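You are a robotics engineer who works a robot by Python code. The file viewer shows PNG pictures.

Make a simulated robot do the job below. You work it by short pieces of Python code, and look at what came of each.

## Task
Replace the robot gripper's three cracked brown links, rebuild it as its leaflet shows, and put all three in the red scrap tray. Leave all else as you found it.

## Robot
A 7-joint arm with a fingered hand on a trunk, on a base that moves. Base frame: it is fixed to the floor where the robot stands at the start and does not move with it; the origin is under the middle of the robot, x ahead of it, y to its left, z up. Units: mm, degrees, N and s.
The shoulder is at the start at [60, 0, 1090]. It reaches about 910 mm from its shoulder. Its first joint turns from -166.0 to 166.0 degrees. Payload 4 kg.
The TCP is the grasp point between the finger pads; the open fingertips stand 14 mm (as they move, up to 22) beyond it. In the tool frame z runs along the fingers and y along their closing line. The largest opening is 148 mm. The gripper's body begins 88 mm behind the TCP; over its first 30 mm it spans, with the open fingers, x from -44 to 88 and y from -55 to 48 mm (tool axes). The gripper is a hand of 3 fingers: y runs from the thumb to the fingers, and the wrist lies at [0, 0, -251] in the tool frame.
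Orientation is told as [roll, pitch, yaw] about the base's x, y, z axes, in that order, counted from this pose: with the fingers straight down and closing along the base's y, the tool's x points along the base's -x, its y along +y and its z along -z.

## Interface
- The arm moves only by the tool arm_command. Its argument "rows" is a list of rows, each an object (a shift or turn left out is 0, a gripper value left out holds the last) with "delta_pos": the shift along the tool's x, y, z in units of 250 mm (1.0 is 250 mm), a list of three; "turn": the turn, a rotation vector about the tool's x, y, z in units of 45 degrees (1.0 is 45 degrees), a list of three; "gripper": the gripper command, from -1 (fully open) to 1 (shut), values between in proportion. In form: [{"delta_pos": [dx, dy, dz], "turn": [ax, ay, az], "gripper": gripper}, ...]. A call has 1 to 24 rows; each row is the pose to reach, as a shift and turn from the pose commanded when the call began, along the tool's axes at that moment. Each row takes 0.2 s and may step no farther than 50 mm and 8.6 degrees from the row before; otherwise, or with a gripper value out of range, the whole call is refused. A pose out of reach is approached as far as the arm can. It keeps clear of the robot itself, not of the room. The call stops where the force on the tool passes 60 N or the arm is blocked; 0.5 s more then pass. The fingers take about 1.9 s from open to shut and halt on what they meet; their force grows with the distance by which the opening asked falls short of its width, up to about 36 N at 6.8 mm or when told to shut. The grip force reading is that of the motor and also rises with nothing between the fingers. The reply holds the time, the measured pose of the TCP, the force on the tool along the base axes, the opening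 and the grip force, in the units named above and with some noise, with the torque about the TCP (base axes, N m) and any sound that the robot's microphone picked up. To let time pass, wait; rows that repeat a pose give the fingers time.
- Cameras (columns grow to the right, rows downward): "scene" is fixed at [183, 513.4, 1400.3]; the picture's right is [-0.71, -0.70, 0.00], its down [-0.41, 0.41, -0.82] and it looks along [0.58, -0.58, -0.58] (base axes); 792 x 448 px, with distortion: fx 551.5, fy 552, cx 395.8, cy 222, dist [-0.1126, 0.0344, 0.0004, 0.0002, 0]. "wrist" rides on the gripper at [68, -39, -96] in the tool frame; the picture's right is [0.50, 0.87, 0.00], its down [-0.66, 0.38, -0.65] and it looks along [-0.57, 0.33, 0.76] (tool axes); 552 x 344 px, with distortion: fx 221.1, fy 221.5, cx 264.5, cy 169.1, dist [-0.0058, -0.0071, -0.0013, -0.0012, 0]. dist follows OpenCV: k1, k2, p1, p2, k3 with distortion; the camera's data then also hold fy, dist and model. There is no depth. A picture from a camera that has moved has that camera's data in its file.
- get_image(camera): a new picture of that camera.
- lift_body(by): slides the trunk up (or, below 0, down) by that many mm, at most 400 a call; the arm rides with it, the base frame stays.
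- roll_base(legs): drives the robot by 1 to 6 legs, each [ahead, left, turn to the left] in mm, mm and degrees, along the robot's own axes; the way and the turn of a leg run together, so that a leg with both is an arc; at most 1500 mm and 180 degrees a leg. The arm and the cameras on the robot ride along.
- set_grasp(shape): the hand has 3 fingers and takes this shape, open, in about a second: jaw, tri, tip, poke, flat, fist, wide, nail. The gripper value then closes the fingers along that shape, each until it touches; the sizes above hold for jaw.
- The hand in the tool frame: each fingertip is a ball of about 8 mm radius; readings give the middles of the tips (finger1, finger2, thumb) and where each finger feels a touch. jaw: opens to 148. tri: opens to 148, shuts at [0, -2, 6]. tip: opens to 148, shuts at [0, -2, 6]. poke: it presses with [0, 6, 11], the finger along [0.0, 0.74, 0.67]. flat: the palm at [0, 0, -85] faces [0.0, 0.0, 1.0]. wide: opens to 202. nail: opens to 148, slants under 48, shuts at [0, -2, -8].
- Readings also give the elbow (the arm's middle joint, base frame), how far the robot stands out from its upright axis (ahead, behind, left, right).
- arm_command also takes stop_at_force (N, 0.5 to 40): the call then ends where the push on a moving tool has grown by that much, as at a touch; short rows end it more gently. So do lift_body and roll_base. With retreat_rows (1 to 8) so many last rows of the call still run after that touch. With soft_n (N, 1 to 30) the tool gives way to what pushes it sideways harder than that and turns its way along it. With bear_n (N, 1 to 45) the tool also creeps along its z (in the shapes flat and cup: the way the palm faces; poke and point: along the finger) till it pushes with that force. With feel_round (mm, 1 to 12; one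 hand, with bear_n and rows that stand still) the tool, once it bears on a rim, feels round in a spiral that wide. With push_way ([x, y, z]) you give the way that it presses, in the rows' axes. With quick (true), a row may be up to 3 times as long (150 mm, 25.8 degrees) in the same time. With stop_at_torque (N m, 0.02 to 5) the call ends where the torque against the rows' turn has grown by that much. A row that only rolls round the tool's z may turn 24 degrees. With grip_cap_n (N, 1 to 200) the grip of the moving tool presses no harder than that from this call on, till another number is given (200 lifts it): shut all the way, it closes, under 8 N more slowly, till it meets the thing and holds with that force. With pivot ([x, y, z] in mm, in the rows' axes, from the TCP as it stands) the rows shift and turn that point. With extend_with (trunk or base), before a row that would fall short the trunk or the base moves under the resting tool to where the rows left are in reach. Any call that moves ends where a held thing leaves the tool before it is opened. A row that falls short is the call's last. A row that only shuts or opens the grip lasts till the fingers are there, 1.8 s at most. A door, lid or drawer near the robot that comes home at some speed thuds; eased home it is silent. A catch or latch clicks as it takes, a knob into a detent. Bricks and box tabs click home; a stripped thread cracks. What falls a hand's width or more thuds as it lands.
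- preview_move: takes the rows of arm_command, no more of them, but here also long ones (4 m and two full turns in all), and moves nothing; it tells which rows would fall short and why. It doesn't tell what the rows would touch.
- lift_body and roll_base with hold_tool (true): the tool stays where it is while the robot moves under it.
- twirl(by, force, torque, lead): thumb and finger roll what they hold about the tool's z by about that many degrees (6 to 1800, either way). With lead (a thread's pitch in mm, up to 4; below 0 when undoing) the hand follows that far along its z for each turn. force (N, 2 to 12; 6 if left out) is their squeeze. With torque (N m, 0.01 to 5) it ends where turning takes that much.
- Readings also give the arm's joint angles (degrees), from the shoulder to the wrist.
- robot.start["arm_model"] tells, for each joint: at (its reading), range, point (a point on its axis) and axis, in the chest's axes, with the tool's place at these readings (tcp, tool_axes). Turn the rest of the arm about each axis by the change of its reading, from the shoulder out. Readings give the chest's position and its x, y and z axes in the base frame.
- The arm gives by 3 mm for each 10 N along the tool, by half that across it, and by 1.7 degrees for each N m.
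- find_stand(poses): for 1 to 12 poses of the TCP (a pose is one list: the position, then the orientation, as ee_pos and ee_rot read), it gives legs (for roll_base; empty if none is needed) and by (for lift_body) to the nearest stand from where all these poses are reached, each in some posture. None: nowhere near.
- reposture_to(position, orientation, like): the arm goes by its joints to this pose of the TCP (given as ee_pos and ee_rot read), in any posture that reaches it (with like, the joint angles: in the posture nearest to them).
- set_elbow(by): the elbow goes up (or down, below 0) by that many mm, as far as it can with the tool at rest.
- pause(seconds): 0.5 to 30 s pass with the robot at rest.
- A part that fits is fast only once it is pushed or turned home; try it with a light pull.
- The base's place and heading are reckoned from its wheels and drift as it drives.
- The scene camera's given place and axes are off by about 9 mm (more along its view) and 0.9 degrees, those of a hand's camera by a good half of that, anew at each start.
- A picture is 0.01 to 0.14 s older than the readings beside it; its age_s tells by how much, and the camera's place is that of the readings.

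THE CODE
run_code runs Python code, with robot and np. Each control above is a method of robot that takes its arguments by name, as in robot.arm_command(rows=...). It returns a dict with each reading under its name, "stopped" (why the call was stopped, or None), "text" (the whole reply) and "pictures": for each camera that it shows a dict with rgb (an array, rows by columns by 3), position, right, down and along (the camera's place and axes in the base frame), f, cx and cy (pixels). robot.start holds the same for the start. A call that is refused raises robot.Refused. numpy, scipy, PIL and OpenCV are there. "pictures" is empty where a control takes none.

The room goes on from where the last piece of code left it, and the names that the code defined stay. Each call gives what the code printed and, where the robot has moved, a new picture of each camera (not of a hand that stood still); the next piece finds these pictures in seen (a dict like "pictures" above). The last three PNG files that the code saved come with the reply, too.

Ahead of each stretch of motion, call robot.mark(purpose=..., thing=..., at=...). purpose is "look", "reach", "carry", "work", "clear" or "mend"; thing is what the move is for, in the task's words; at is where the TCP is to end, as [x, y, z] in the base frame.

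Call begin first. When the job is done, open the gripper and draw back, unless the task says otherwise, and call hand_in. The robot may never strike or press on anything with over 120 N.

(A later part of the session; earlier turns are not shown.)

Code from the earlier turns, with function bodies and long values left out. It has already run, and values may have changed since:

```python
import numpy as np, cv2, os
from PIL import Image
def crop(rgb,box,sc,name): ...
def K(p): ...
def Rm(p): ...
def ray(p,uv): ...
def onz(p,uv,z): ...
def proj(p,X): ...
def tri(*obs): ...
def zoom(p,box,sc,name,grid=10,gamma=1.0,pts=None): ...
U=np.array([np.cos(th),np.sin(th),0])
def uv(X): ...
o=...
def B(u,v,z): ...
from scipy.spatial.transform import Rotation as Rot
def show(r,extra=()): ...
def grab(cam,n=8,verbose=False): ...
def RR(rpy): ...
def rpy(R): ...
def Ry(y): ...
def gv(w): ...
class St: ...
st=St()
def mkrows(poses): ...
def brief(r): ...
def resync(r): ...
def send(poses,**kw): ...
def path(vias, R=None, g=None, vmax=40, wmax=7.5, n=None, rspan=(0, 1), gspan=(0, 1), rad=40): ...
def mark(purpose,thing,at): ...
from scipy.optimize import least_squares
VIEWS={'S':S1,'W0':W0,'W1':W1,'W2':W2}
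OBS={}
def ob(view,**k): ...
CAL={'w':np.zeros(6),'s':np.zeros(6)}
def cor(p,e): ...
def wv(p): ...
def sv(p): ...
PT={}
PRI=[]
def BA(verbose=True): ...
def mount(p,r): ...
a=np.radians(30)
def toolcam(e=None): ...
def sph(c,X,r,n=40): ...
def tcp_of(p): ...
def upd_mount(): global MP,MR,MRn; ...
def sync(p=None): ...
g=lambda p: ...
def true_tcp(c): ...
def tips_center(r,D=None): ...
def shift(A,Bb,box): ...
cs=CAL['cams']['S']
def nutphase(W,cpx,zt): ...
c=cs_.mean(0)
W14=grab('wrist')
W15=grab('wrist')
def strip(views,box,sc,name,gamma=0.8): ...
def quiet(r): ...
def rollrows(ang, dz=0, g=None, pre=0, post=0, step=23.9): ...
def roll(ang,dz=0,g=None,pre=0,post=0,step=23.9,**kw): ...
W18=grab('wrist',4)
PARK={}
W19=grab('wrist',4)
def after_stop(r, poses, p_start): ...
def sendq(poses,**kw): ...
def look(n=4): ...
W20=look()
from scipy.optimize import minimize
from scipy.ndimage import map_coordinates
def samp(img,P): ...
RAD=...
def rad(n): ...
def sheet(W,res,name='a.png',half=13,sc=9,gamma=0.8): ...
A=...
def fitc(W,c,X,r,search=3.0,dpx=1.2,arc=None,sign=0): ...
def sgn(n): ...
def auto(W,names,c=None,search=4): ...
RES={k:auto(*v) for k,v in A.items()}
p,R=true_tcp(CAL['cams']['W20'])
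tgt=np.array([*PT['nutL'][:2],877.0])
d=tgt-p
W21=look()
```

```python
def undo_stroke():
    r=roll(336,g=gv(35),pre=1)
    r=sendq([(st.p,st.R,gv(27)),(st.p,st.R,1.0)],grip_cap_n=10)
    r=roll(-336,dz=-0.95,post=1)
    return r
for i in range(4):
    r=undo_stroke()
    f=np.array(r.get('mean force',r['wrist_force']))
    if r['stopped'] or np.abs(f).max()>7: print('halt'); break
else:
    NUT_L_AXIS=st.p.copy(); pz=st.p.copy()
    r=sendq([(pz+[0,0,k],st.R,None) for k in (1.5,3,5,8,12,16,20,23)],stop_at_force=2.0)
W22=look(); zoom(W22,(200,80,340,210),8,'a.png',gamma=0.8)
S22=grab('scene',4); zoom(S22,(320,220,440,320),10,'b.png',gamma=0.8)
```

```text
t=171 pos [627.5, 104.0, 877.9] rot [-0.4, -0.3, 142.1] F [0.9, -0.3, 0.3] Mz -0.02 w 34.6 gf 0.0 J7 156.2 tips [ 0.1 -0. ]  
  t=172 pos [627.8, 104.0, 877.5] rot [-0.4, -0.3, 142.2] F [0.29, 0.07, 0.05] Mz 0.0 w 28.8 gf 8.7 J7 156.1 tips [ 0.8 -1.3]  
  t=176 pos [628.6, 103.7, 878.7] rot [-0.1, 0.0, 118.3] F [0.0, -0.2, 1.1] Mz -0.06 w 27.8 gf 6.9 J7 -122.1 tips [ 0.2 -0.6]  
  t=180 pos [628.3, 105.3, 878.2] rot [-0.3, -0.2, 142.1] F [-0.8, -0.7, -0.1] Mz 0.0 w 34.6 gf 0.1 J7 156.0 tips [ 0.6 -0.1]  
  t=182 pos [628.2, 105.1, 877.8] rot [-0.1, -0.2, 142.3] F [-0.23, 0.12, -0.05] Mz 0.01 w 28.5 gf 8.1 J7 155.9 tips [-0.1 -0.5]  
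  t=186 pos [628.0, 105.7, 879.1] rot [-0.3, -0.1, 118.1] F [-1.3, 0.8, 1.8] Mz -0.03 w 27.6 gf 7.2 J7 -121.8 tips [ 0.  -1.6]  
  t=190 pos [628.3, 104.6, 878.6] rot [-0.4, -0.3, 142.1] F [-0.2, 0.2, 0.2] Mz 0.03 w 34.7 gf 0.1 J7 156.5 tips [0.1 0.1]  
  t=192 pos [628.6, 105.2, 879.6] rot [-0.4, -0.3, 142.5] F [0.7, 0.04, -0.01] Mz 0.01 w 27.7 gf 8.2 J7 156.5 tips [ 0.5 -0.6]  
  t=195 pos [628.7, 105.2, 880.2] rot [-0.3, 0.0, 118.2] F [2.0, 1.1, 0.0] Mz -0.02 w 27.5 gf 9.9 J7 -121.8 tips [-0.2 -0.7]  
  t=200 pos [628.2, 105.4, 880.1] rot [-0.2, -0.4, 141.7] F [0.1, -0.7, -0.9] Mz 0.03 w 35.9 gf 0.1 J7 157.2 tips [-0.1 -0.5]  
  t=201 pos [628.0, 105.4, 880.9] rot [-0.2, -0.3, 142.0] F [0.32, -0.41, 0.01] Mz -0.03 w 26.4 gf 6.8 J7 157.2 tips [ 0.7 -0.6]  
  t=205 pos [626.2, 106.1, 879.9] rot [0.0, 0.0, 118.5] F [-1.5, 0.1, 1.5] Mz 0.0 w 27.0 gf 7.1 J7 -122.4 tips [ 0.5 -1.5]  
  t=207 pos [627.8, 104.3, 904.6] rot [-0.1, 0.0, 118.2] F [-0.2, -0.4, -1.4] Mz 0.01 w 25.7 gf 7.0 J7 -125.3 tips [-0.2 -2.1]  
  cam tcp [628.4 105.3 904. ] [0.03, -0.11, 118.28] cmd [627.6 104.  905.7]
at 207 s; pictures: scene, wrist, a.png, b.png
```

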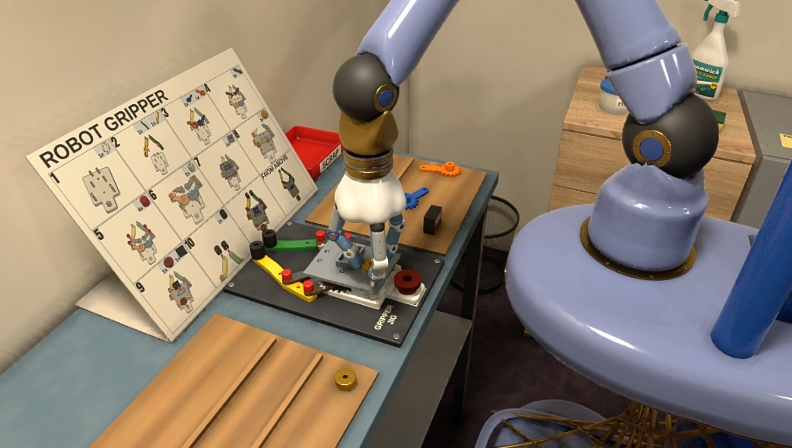

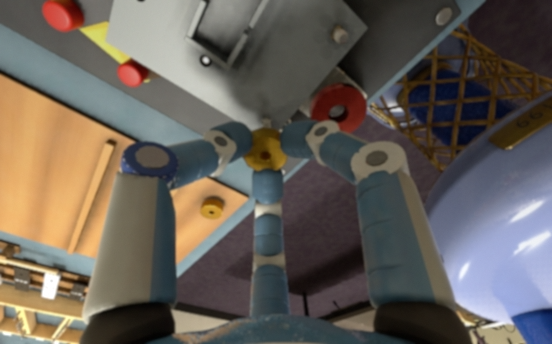

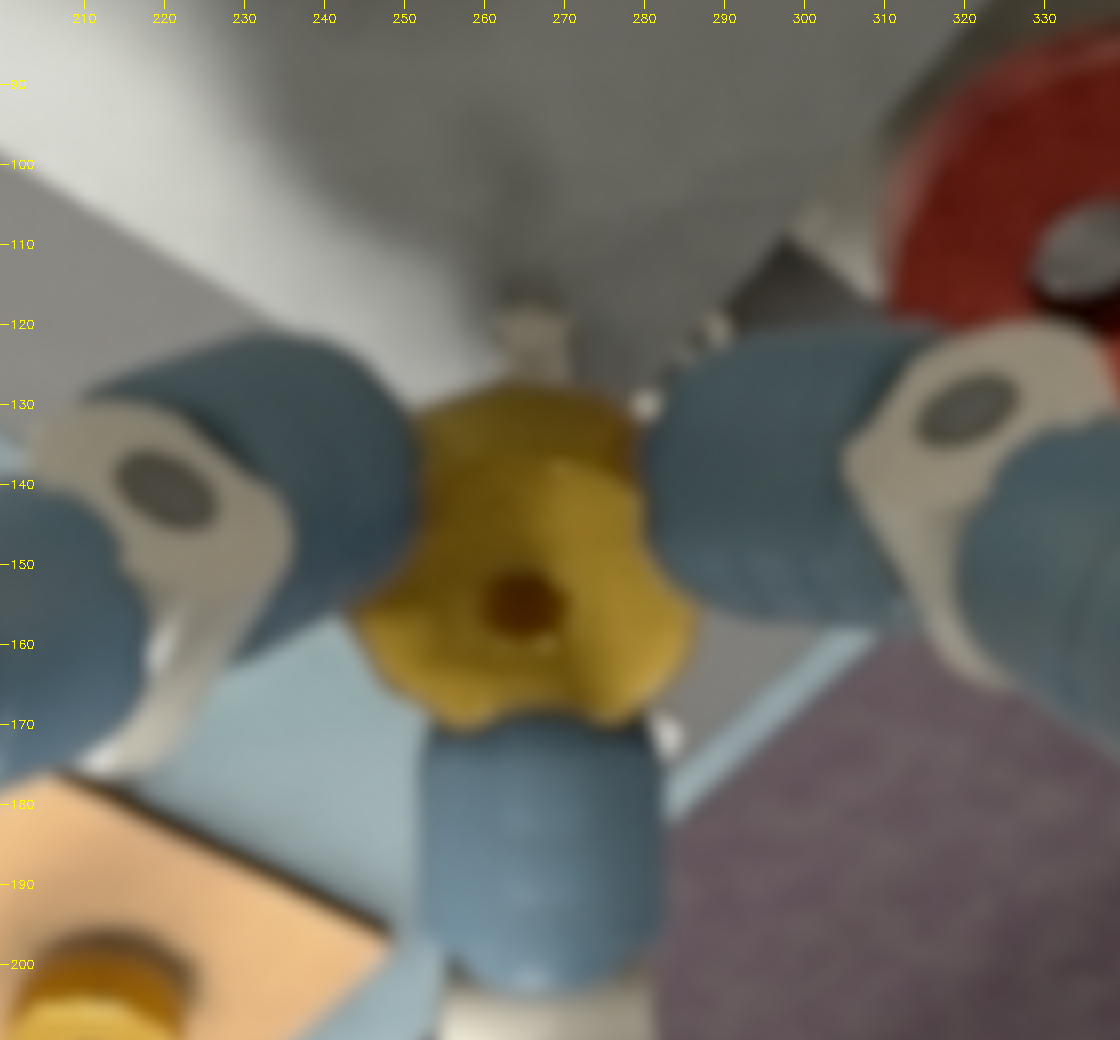

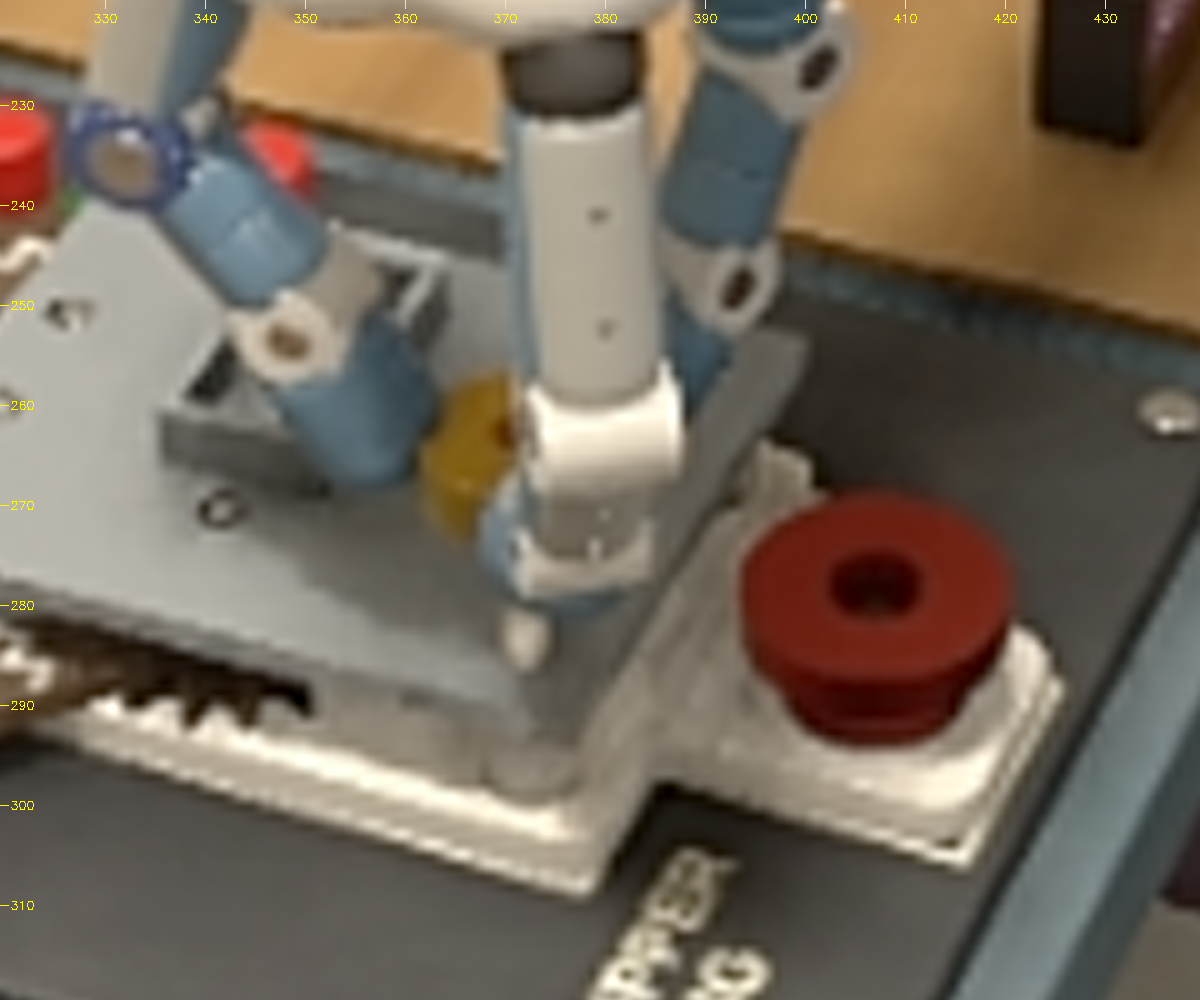

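```python
pk=B(596,70,841.0); mark('carry','left brass nut',pk)
r=sendq(path([pk+[0,0,64],pk+[0,0,6]],R=Ry(-8),n=20,rad=45,rspan=(0,0.97))); st.yaw=-8
r=sendq(path([pk+[0,0,-4]],n=4),stop_at_force=2.0)
PARK['nutL']=(st.p.copy(),st.R.copy())
W23=look(); zoom(W23,(100,80,480,300),4,'a.png',gamma=0.8)
cs=CAL['cams']['S']; c=wv(W19)
a=onz(c,(235.7,194.3),825.9); print('foot',uv(a)); d=ray(c,(235.7,200)); o=c['position']; print('top',uv(o+d*((a-o)@U)/(d@U)))
a=onz(cs,(322.3,358.3),825.9); print('foot',uv(a)); d=ray(cs,(322.5,354.3)); o=cs['position']; print('top',uv(o+d*((a-o)@U)/(d@U)))
for px in [(317.5,352.3),(322.5,354.3),(271,336),(276.3,338),(250.5,447),(256.5,447),(181,447),(187,447)]: print(uv(onz(cs,px,832)))
```

```text
Traceback (most recent call last):
  File "code42", line 3, in <module>
    r=sendq(path([pk+[0,0,64],pk+[0,0,6]],R=Ry(-8),n=20,rad=45,rspan=(0,0.97))); st.yaw=-8
  File "code37", line 10, in sendq
    p0=st.p.copy(); r=robot.arm_command(rows=mkrows(poses),**kw); quiet(r)
                      ~~~~~~~~~~~~~~~~~^^^^^^^^^^^^^^^^^^^^^^^^^
Refused: row 6 steps farther than a row can; nothing moved
at 207 s; pictures: scene, wrist
```

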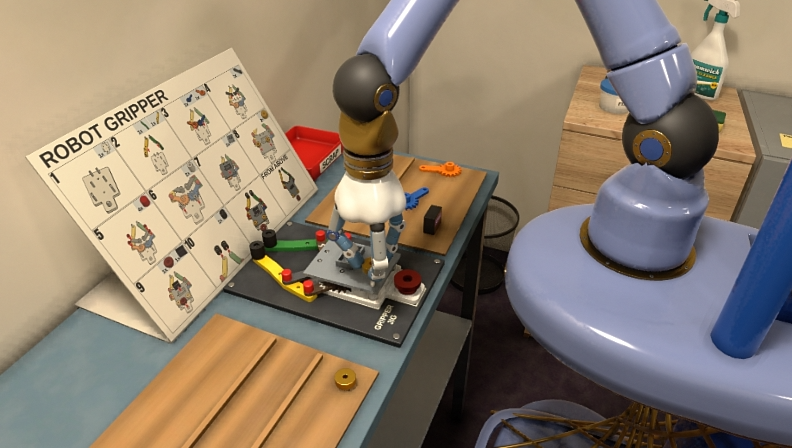

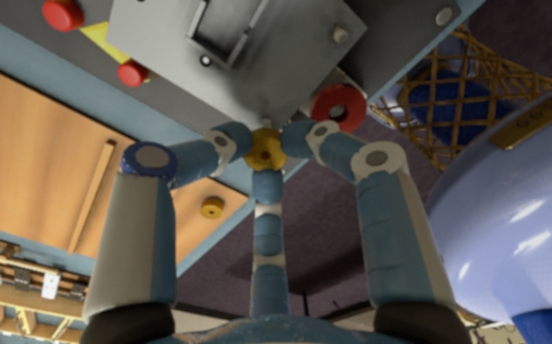

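```python
r=sendq(path([pk+[0,0,64],pk+[0,0,6]],R=Ry(52),n=12,rad=45)); st.yaw=52
r=sendq(path([pk+[0,0,-4]],n=4),stop_at_force=2.0)
PARK['nutL']=(st.p.copy(),st.R.copy())
W23=look(); zoom(W23,(100,80,480,300),4,'a.png',gamma=0.8)
cs=CAL['cams']['S']; c=wv(W19)
a=onz(c,(235.7,194.3),825.9); print('foot',uv(a)); d=ray(c,(235.7,200)); o=c['position']; print('top',uv(o+d*((a-o)@U)/(d@U)))
a=onz(cs,(322.3,358.3),825.9); print('foot',uv(a)); d=ray(cs,(322.5,354.3)); o=cs['position']; print('top',uv(o+d*((a-o)@U)/(d@U)))
for px in [(317.5,352.3),(322.5,354.3),(271,336),(276.3,338),(250.5,447),(256.5,447),(181,447),(187,447)]: print(uv(onz(cs,px,832)))
```

```text
t=210 pos [524.5, 291.0, 846.1] rot [0.1, -0.1, 52.0] F [-0.5, -0.4, 0.0] Mz -0.03 w 24.2 gf 7.4 J7 -44.4 tips [ 0.3 -1.8]  
  t=211 pos [525.7, 290.5, 842.1] rot [0.1, -0.2, 52.0] F [-1.0, 0.2, 0.9] Mz 0.03 w 24.3 gf 7.7 J7 -44.3 tips [ 0.4 -1.8]  stopped in row 4: the force on the tool changed by as much as was asked; the commanded pose now lies on the ro
  cam tcp [526.1 290.9 842. ] [0.01, -0.19, 52.01] cmd [526.4 288.2 842.1]
foot [647.5 -18.3 825.9]
top [647.5 -17.8 831.8]
foot [642.1 -17.6 825.9]
top [642.1 -19.3 832. ]
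[649.8 -19.8 832. ]
[642.1 -19.3 832. ]
[722.1 -21.1 832. ]
[713.4 -20.8 832. ]
[654.1 132.6 832. ]
[647.9 129.9 832. ]
[727.2 164.4 832. ]
[720.9 161.6 832. ]
at 211 s; pictures: scene, wrist, a.png
```

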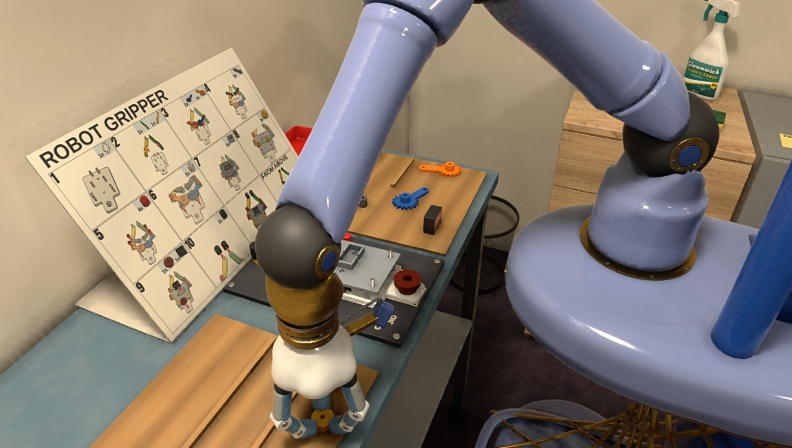

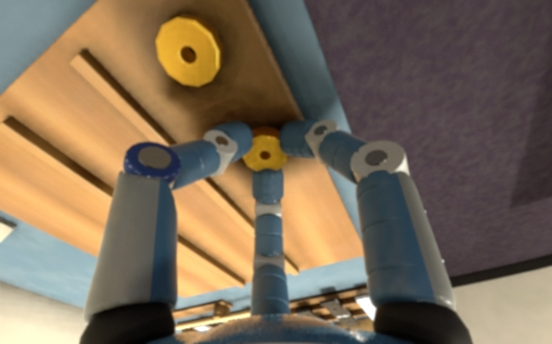

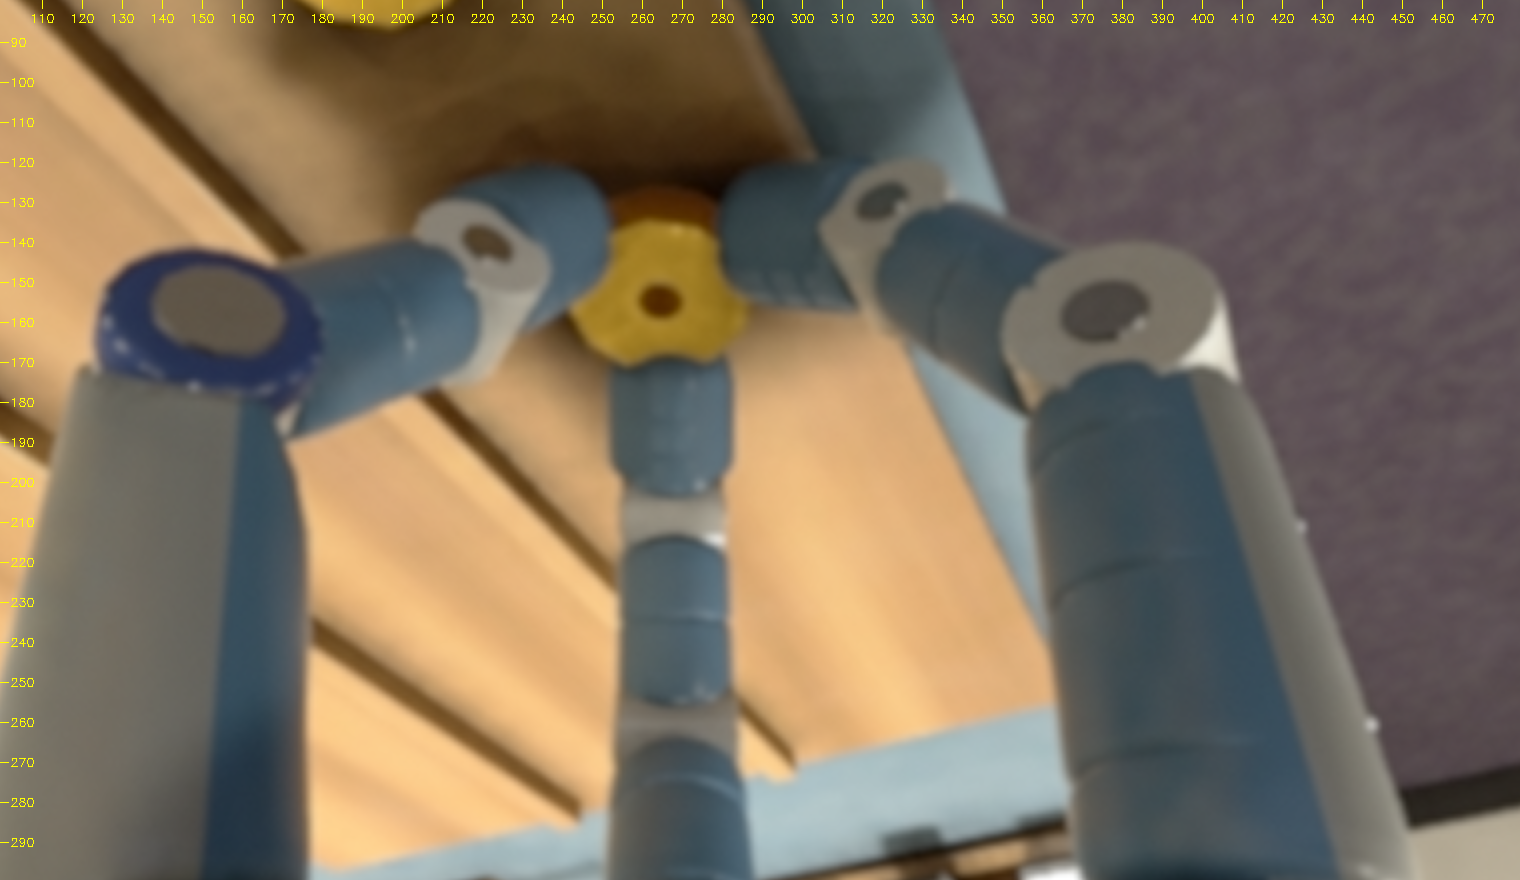

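```python
mark('clear','left brass nut',st.p+[0,0,30])
r=sendq([(st.p,st.R,gv(36))])
pp=B(674.5,-171.5,865.3); mark('reach','cover plate',pp)
r=sendq(path([st.p+[0,0,76],pp+[0,0,52],pp+[0,0,18]],R=Ry(-8.3),g=gv(126),n=13,rspan=(0.1,0.95),gspan=(0.15,0.8),rad=32)); st.yaw=-8.3
W24=look(8); zoom(W24,(100,30,450,270),4.4,'a.png',gamma=0.8)
R24=auto(W24,['hR','hL','hGL','capL2','capR2','capR1','capL1','scr_fl','scr_fr']); sheet(W24,R24,'b.png')
```

```text
t=212 pos [525.9, 290.4, 841.9] rot [0.1, -0.2, 52.0] F [-0.09, -0.19, 0.37] Mz 0.0 w 35.0 gf 0.0 J7 -44.3 tips [-0.2 -0.4]  
  t=216 pos [690.5, 95.9, 881.7] rot [0.3, 0.1, -8.0] F [0.1, -0.4, -0.3] Mz -0.03 w 122.7 gf 0.0 J7 -28.1 tips [-0.4 -0.6]  
  cam tcp [691.4  94.4 881.1] [0.23, 0.2, -7.92] cmd [689.6  93.7 883.3]
at 215 s; pictures: scene, wrist, a.png, b.png
```

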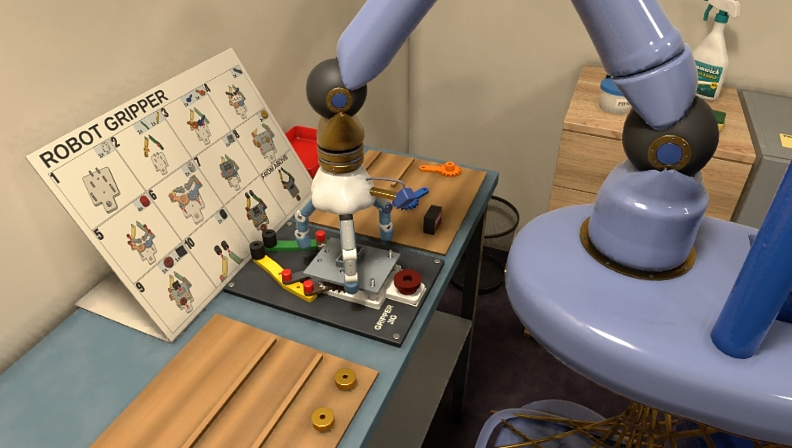

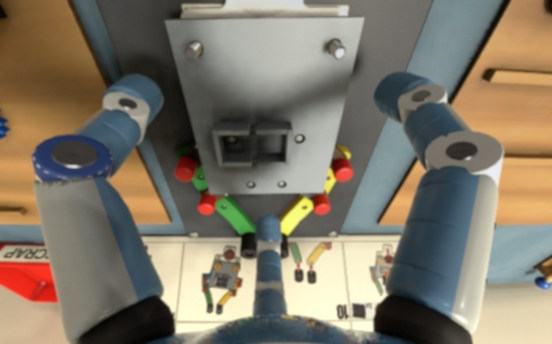

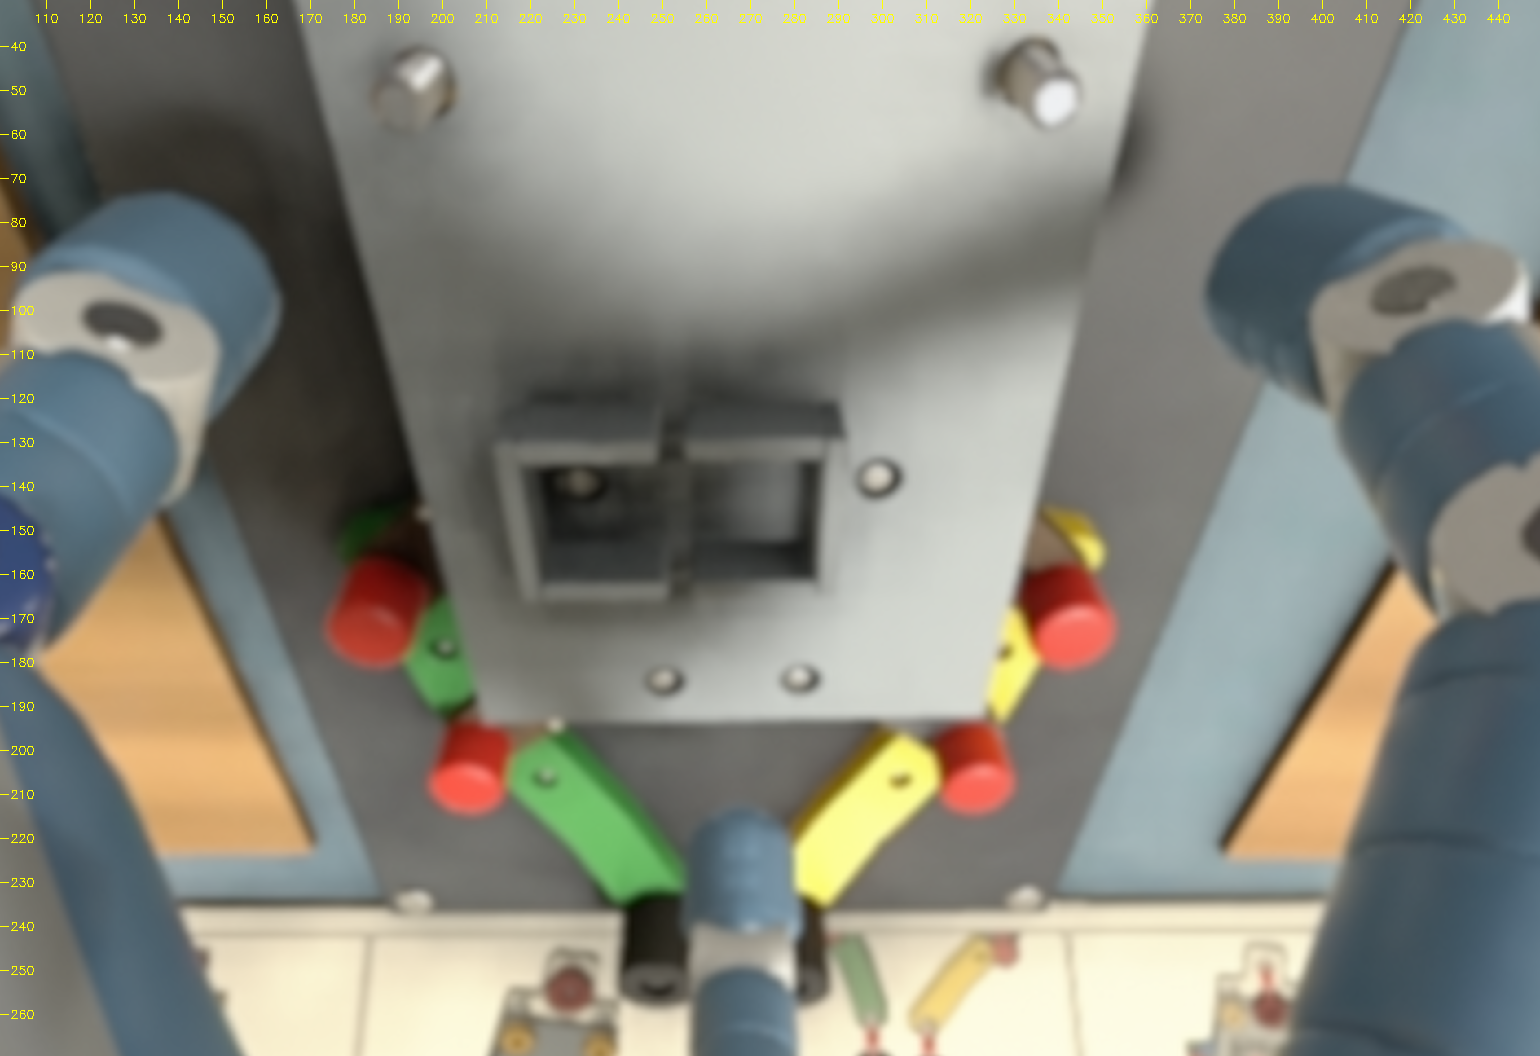

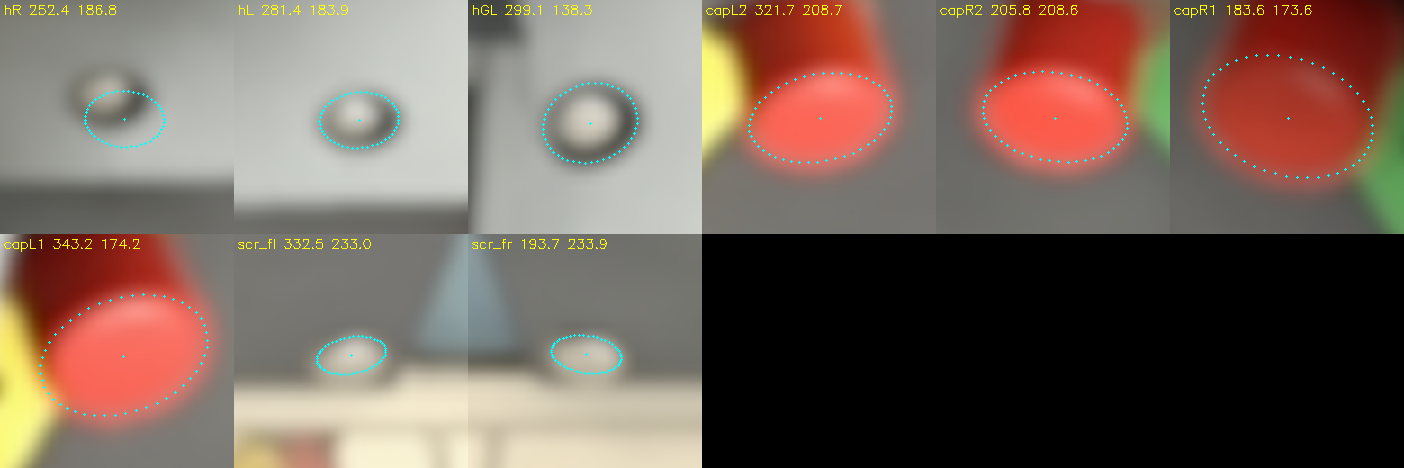

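```python
def pnp(W,obs,sig=0.35,verbose=True):
    c0=wv(W); names=list(obs); P=np.array([PT[n] for n in names]); px=np.array([obs[n] for n in names],float)
    def mk(e):
        q=dict(c0); Rw=Rot.from_rotvec(np.radians(e[:3])).as_matrix(); q['position']=c0['position']+e[3:]; q['right'],q['down'],q['along']=Rm(c0)@Rw.T; return q
    s=least_squares(lambda e: np.r_[((proj(mk(e),P)-px)/sig).ravel(),e[:3]/0.1,e[3:]/0.8],np.zeros(6),loss='soft_l1')
    c=mk(s.x); p,R=true_tcp(c)
    if verbose: print('  pnp tcp',p.round(2).tolist(),rpy(R).round(2).tolist(),'res',{n:np.round(e,1).tolist() for n,e in zip(names,proj(c,P)-px)})
    return c,p,R
o={n:q[0] for n,q in R24.items()}; o['hR']=(250.6,184.1)
c24,p,R=pnp(W24,o)
zoom(W24,(150,0,380,70),6,'a.png',gamma=0.8)
cor4=[onz(c24,px,861.6) for px in [(165.7,19.7),(363.7,16.5),(208.6,193.6),(323.4,192.7)]]
for X in cor4: print(uv(X))
print('pocket',[uv(onz(c24,px,869.6)) for px in [(217.5,134.3),(286,133.7),(222.5,162),(285.2,161.3)]])
print('studs',[uv(onz(c24,px,874.5)) for px in [(190.7,53),(339.5,52.5)]],'hGR',uv(onz(c24,(231.6,139),861.6)),'hGL',uv(onz(c24,o['hGL'],861.6)),uv(p))
```

```text
pnp tcp [690.14, 95.46, 881.69] [0.31, 0.21, -7.87] res {'hR': [-0.4, 0.2], 'hL': [-0.5, 0.1], 'hGL': [0.1, 0.3], 'capL2': [-0.1, -0.5], 'capR2': [0.0, -0.3], 'capR1': [0.1, -0.1], 'capL1': [0.7, -0.2], 'scr_fl': [0.4, 0.5], 'scr_fr': [-0.0, 0.1]}
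[ 611.7 -217.6  861.6]
[ 610.2 -126.5  861.6]
[ 728.9 -217.1  861.6]
[ 728.9 -124.1  861.6]
pocket [array([ 668.1, -200.4,  869.6]), array([ 667.9, -159.3,  869.6]), array([ 689.5, -200. ,  869.6]), array([ 689.2, -158.4,  869.6])]
studs [array([ 622.6, -205.4,  874.5]), array([ 622.3, -138.5,  874.5])] hGR [ 676.8 -193.6  861.6] hGL [ 676.4 -149.5  861.6] [ 675.7 -170.   881.7]
at 215 s; pictures: a.png
```

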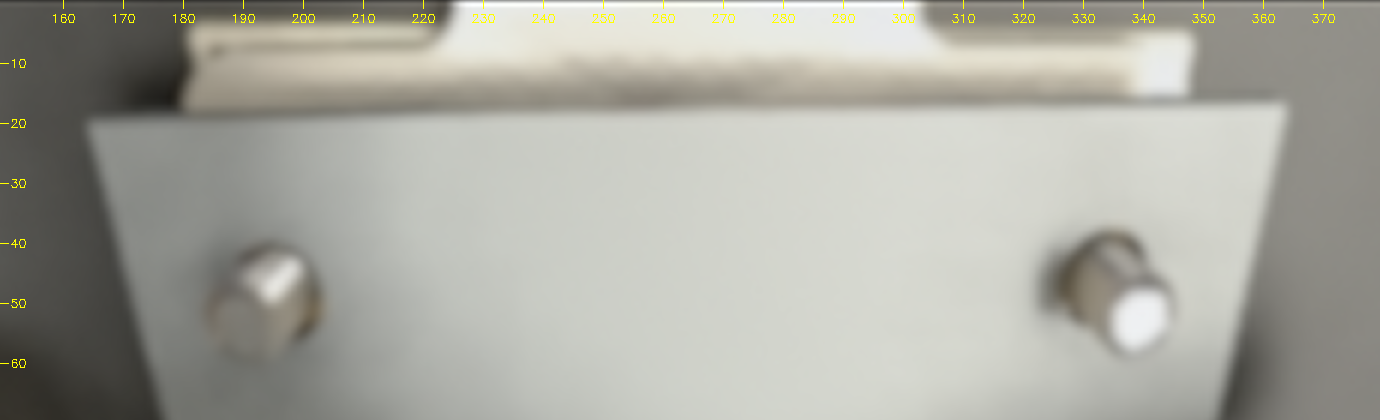

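```python
tgt=B(674.8,-171.0,865.2); d=tgt-p; print(d)
r=sendq(path([st.p+d],n=4),stop_at_force=3)
if not r['stopped']:
    r=sendq([(st.p,st.R,gv(112)),(st.p,st.R,1.0),(st.p,st.R,1.0)],grip_cap_n=14); print(r['fingertips'],r.get('touch'))
W25=look(8); zoom(W25,(100,0,450,270),4.4,'a.png',gamma=0.8)
S25=grab('scene',4); zoom(S25,(280,200,420,320),10,'b.png',gamma=0.8)
```

```text
[ -0.4  -1.2 -16.5]
  t=217 pos [689.1, 93.5, 866.2] rot [0.2, 0.0, -8.3] F [0.0, -0.2, 0.1] Mz 0.03 w 123.8 gf 0.0 J7 -26.7 tips [-1.2 -0.1]  
  t=218 pos [689.6, 93.2, 864.5] rot [0.2, 0.0, -8.2] F [0.32, 0.25, 0.1] Mz 0.03 w 98.6 gf 14.1 J7 -26.7 tips [-0.7 -2. ]  
[[47.7, 28.4, 5.7], [-49.8, 27.1, 6.5], [0.2, -59.1, 5.6]] [[46.1, 25.3, 5.8], [-45.5, 25.0, 5.4], [1.3, -56.5, 5.7]]
  cam tcp [689.7  94.8 864.9] [0.14, 0.07, -8.3] cmd [689.2  92.4 866.8]
at 218 s; pictures: scene, wrist, a.png, b.png
```

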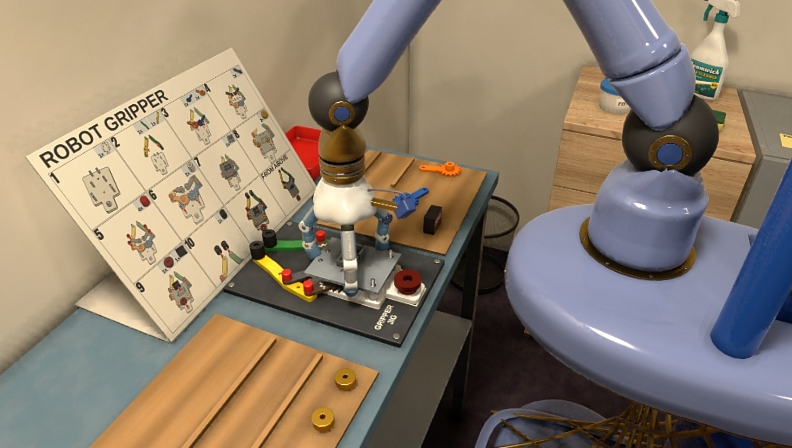

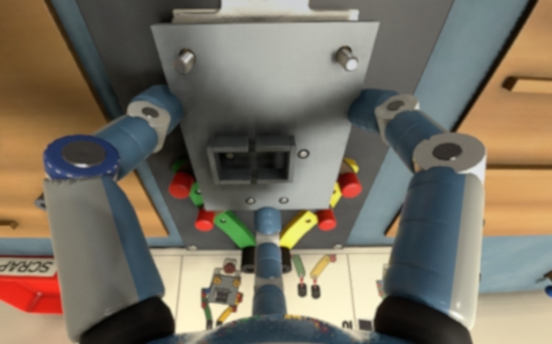

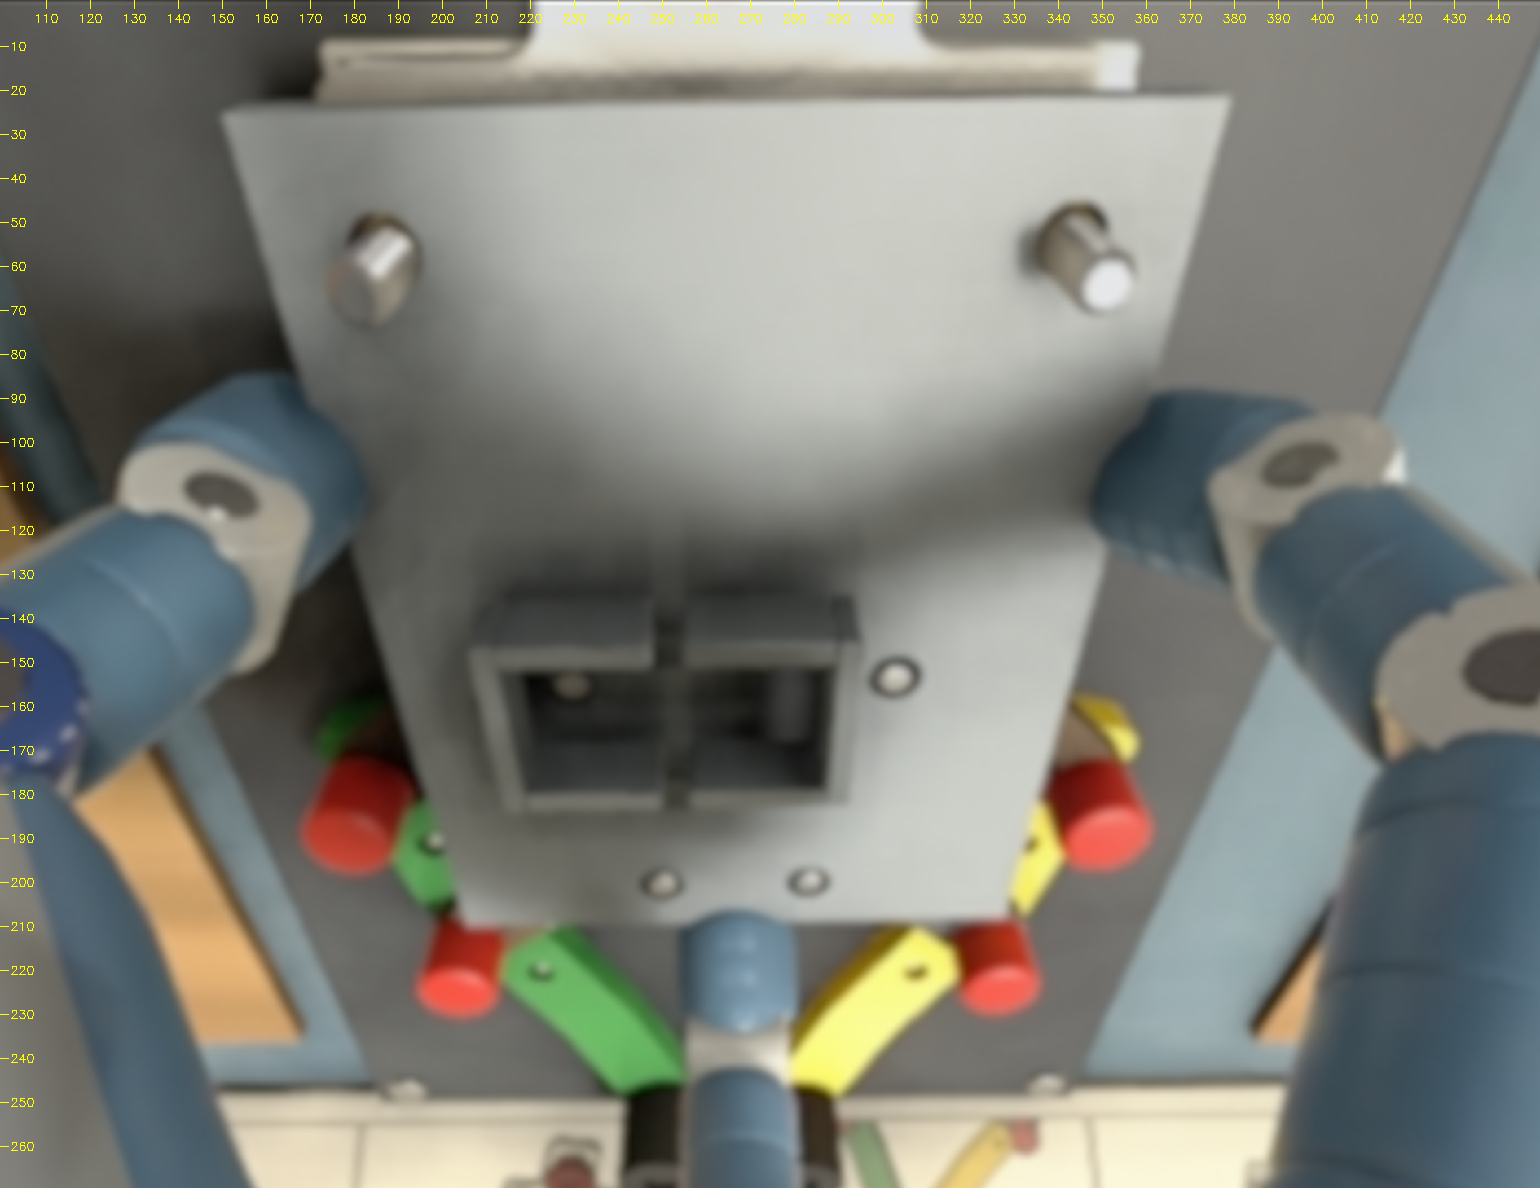

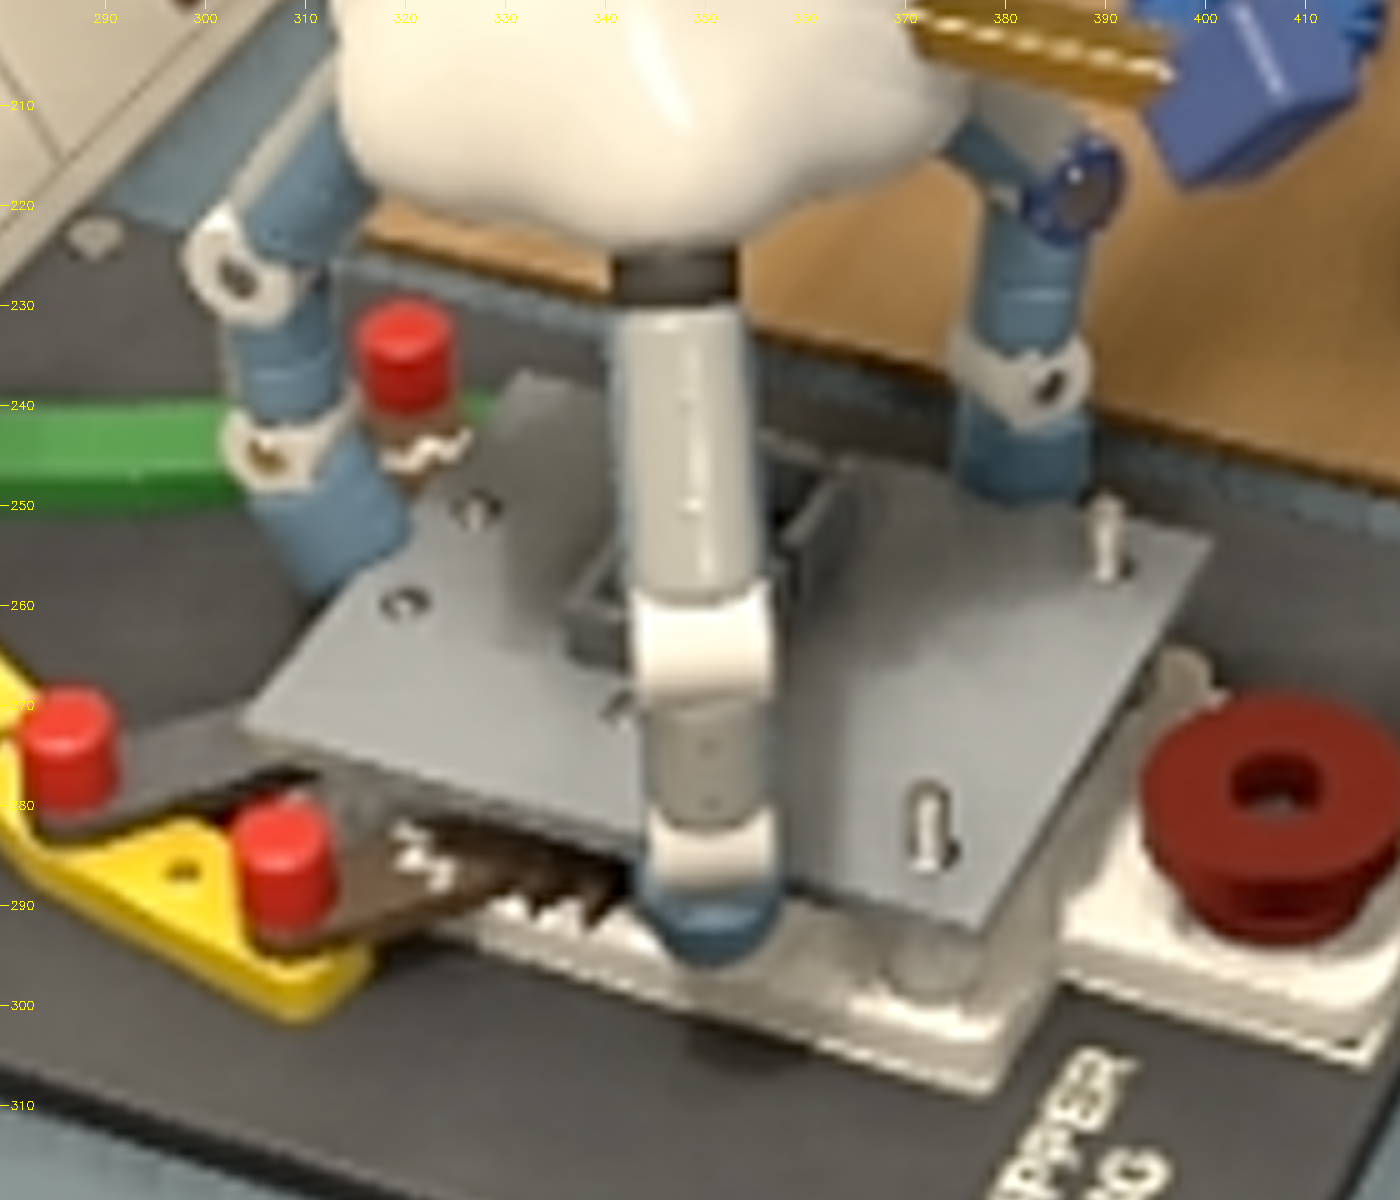

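```python
PLATE_HOME=(st.p.copy(),st.R.copy())
mark('carry','cover plate',B(702,45,839))
pz=st.p.copy()
r=sendq([(pz+[0,0,k],st.R,None) for k in (1.5,3.5,6,9,13,17,21,24)],stop_at_force=4.0); print(r['fingertips'],r.get('touch'))
W26=look(8); zoom(W26,(100,0,450,270),4.4,'a.png',gamma=0.8)
S26=grab('scene',4); zoom(S26,(280,200,420,320),10,'b.png',gamma=0.8)
```

```text
t=220 pos [691.3, 94.9, 873.5] rot [0.4, 0.0, -8.5] F [3.3, 3.5, 0.9] Mz -0.09 w 94.8 gf 13.7 J7 -27.1 tips [ 0.1 -2.4]  stopped in row 6: the force on the tool changed by as much as was asked; the commanded pose now lies on the ro
[[46.1, 28.6, 6.2], [-46.6, 27.6, 6.2], [-0.6, -57.9, 6.7]] [[44.8, 26.0, 5.3], [-43.6, 24.9, 6.0], [1.1, -54.5, 5.7]]
  cam tcp [690.7  94.2 875.5] [0.27, -0.16, -8.39] cmd [689.2  92.4 873.5]
at 220 s; pictures: scene, wrist, a.png, b.png
```

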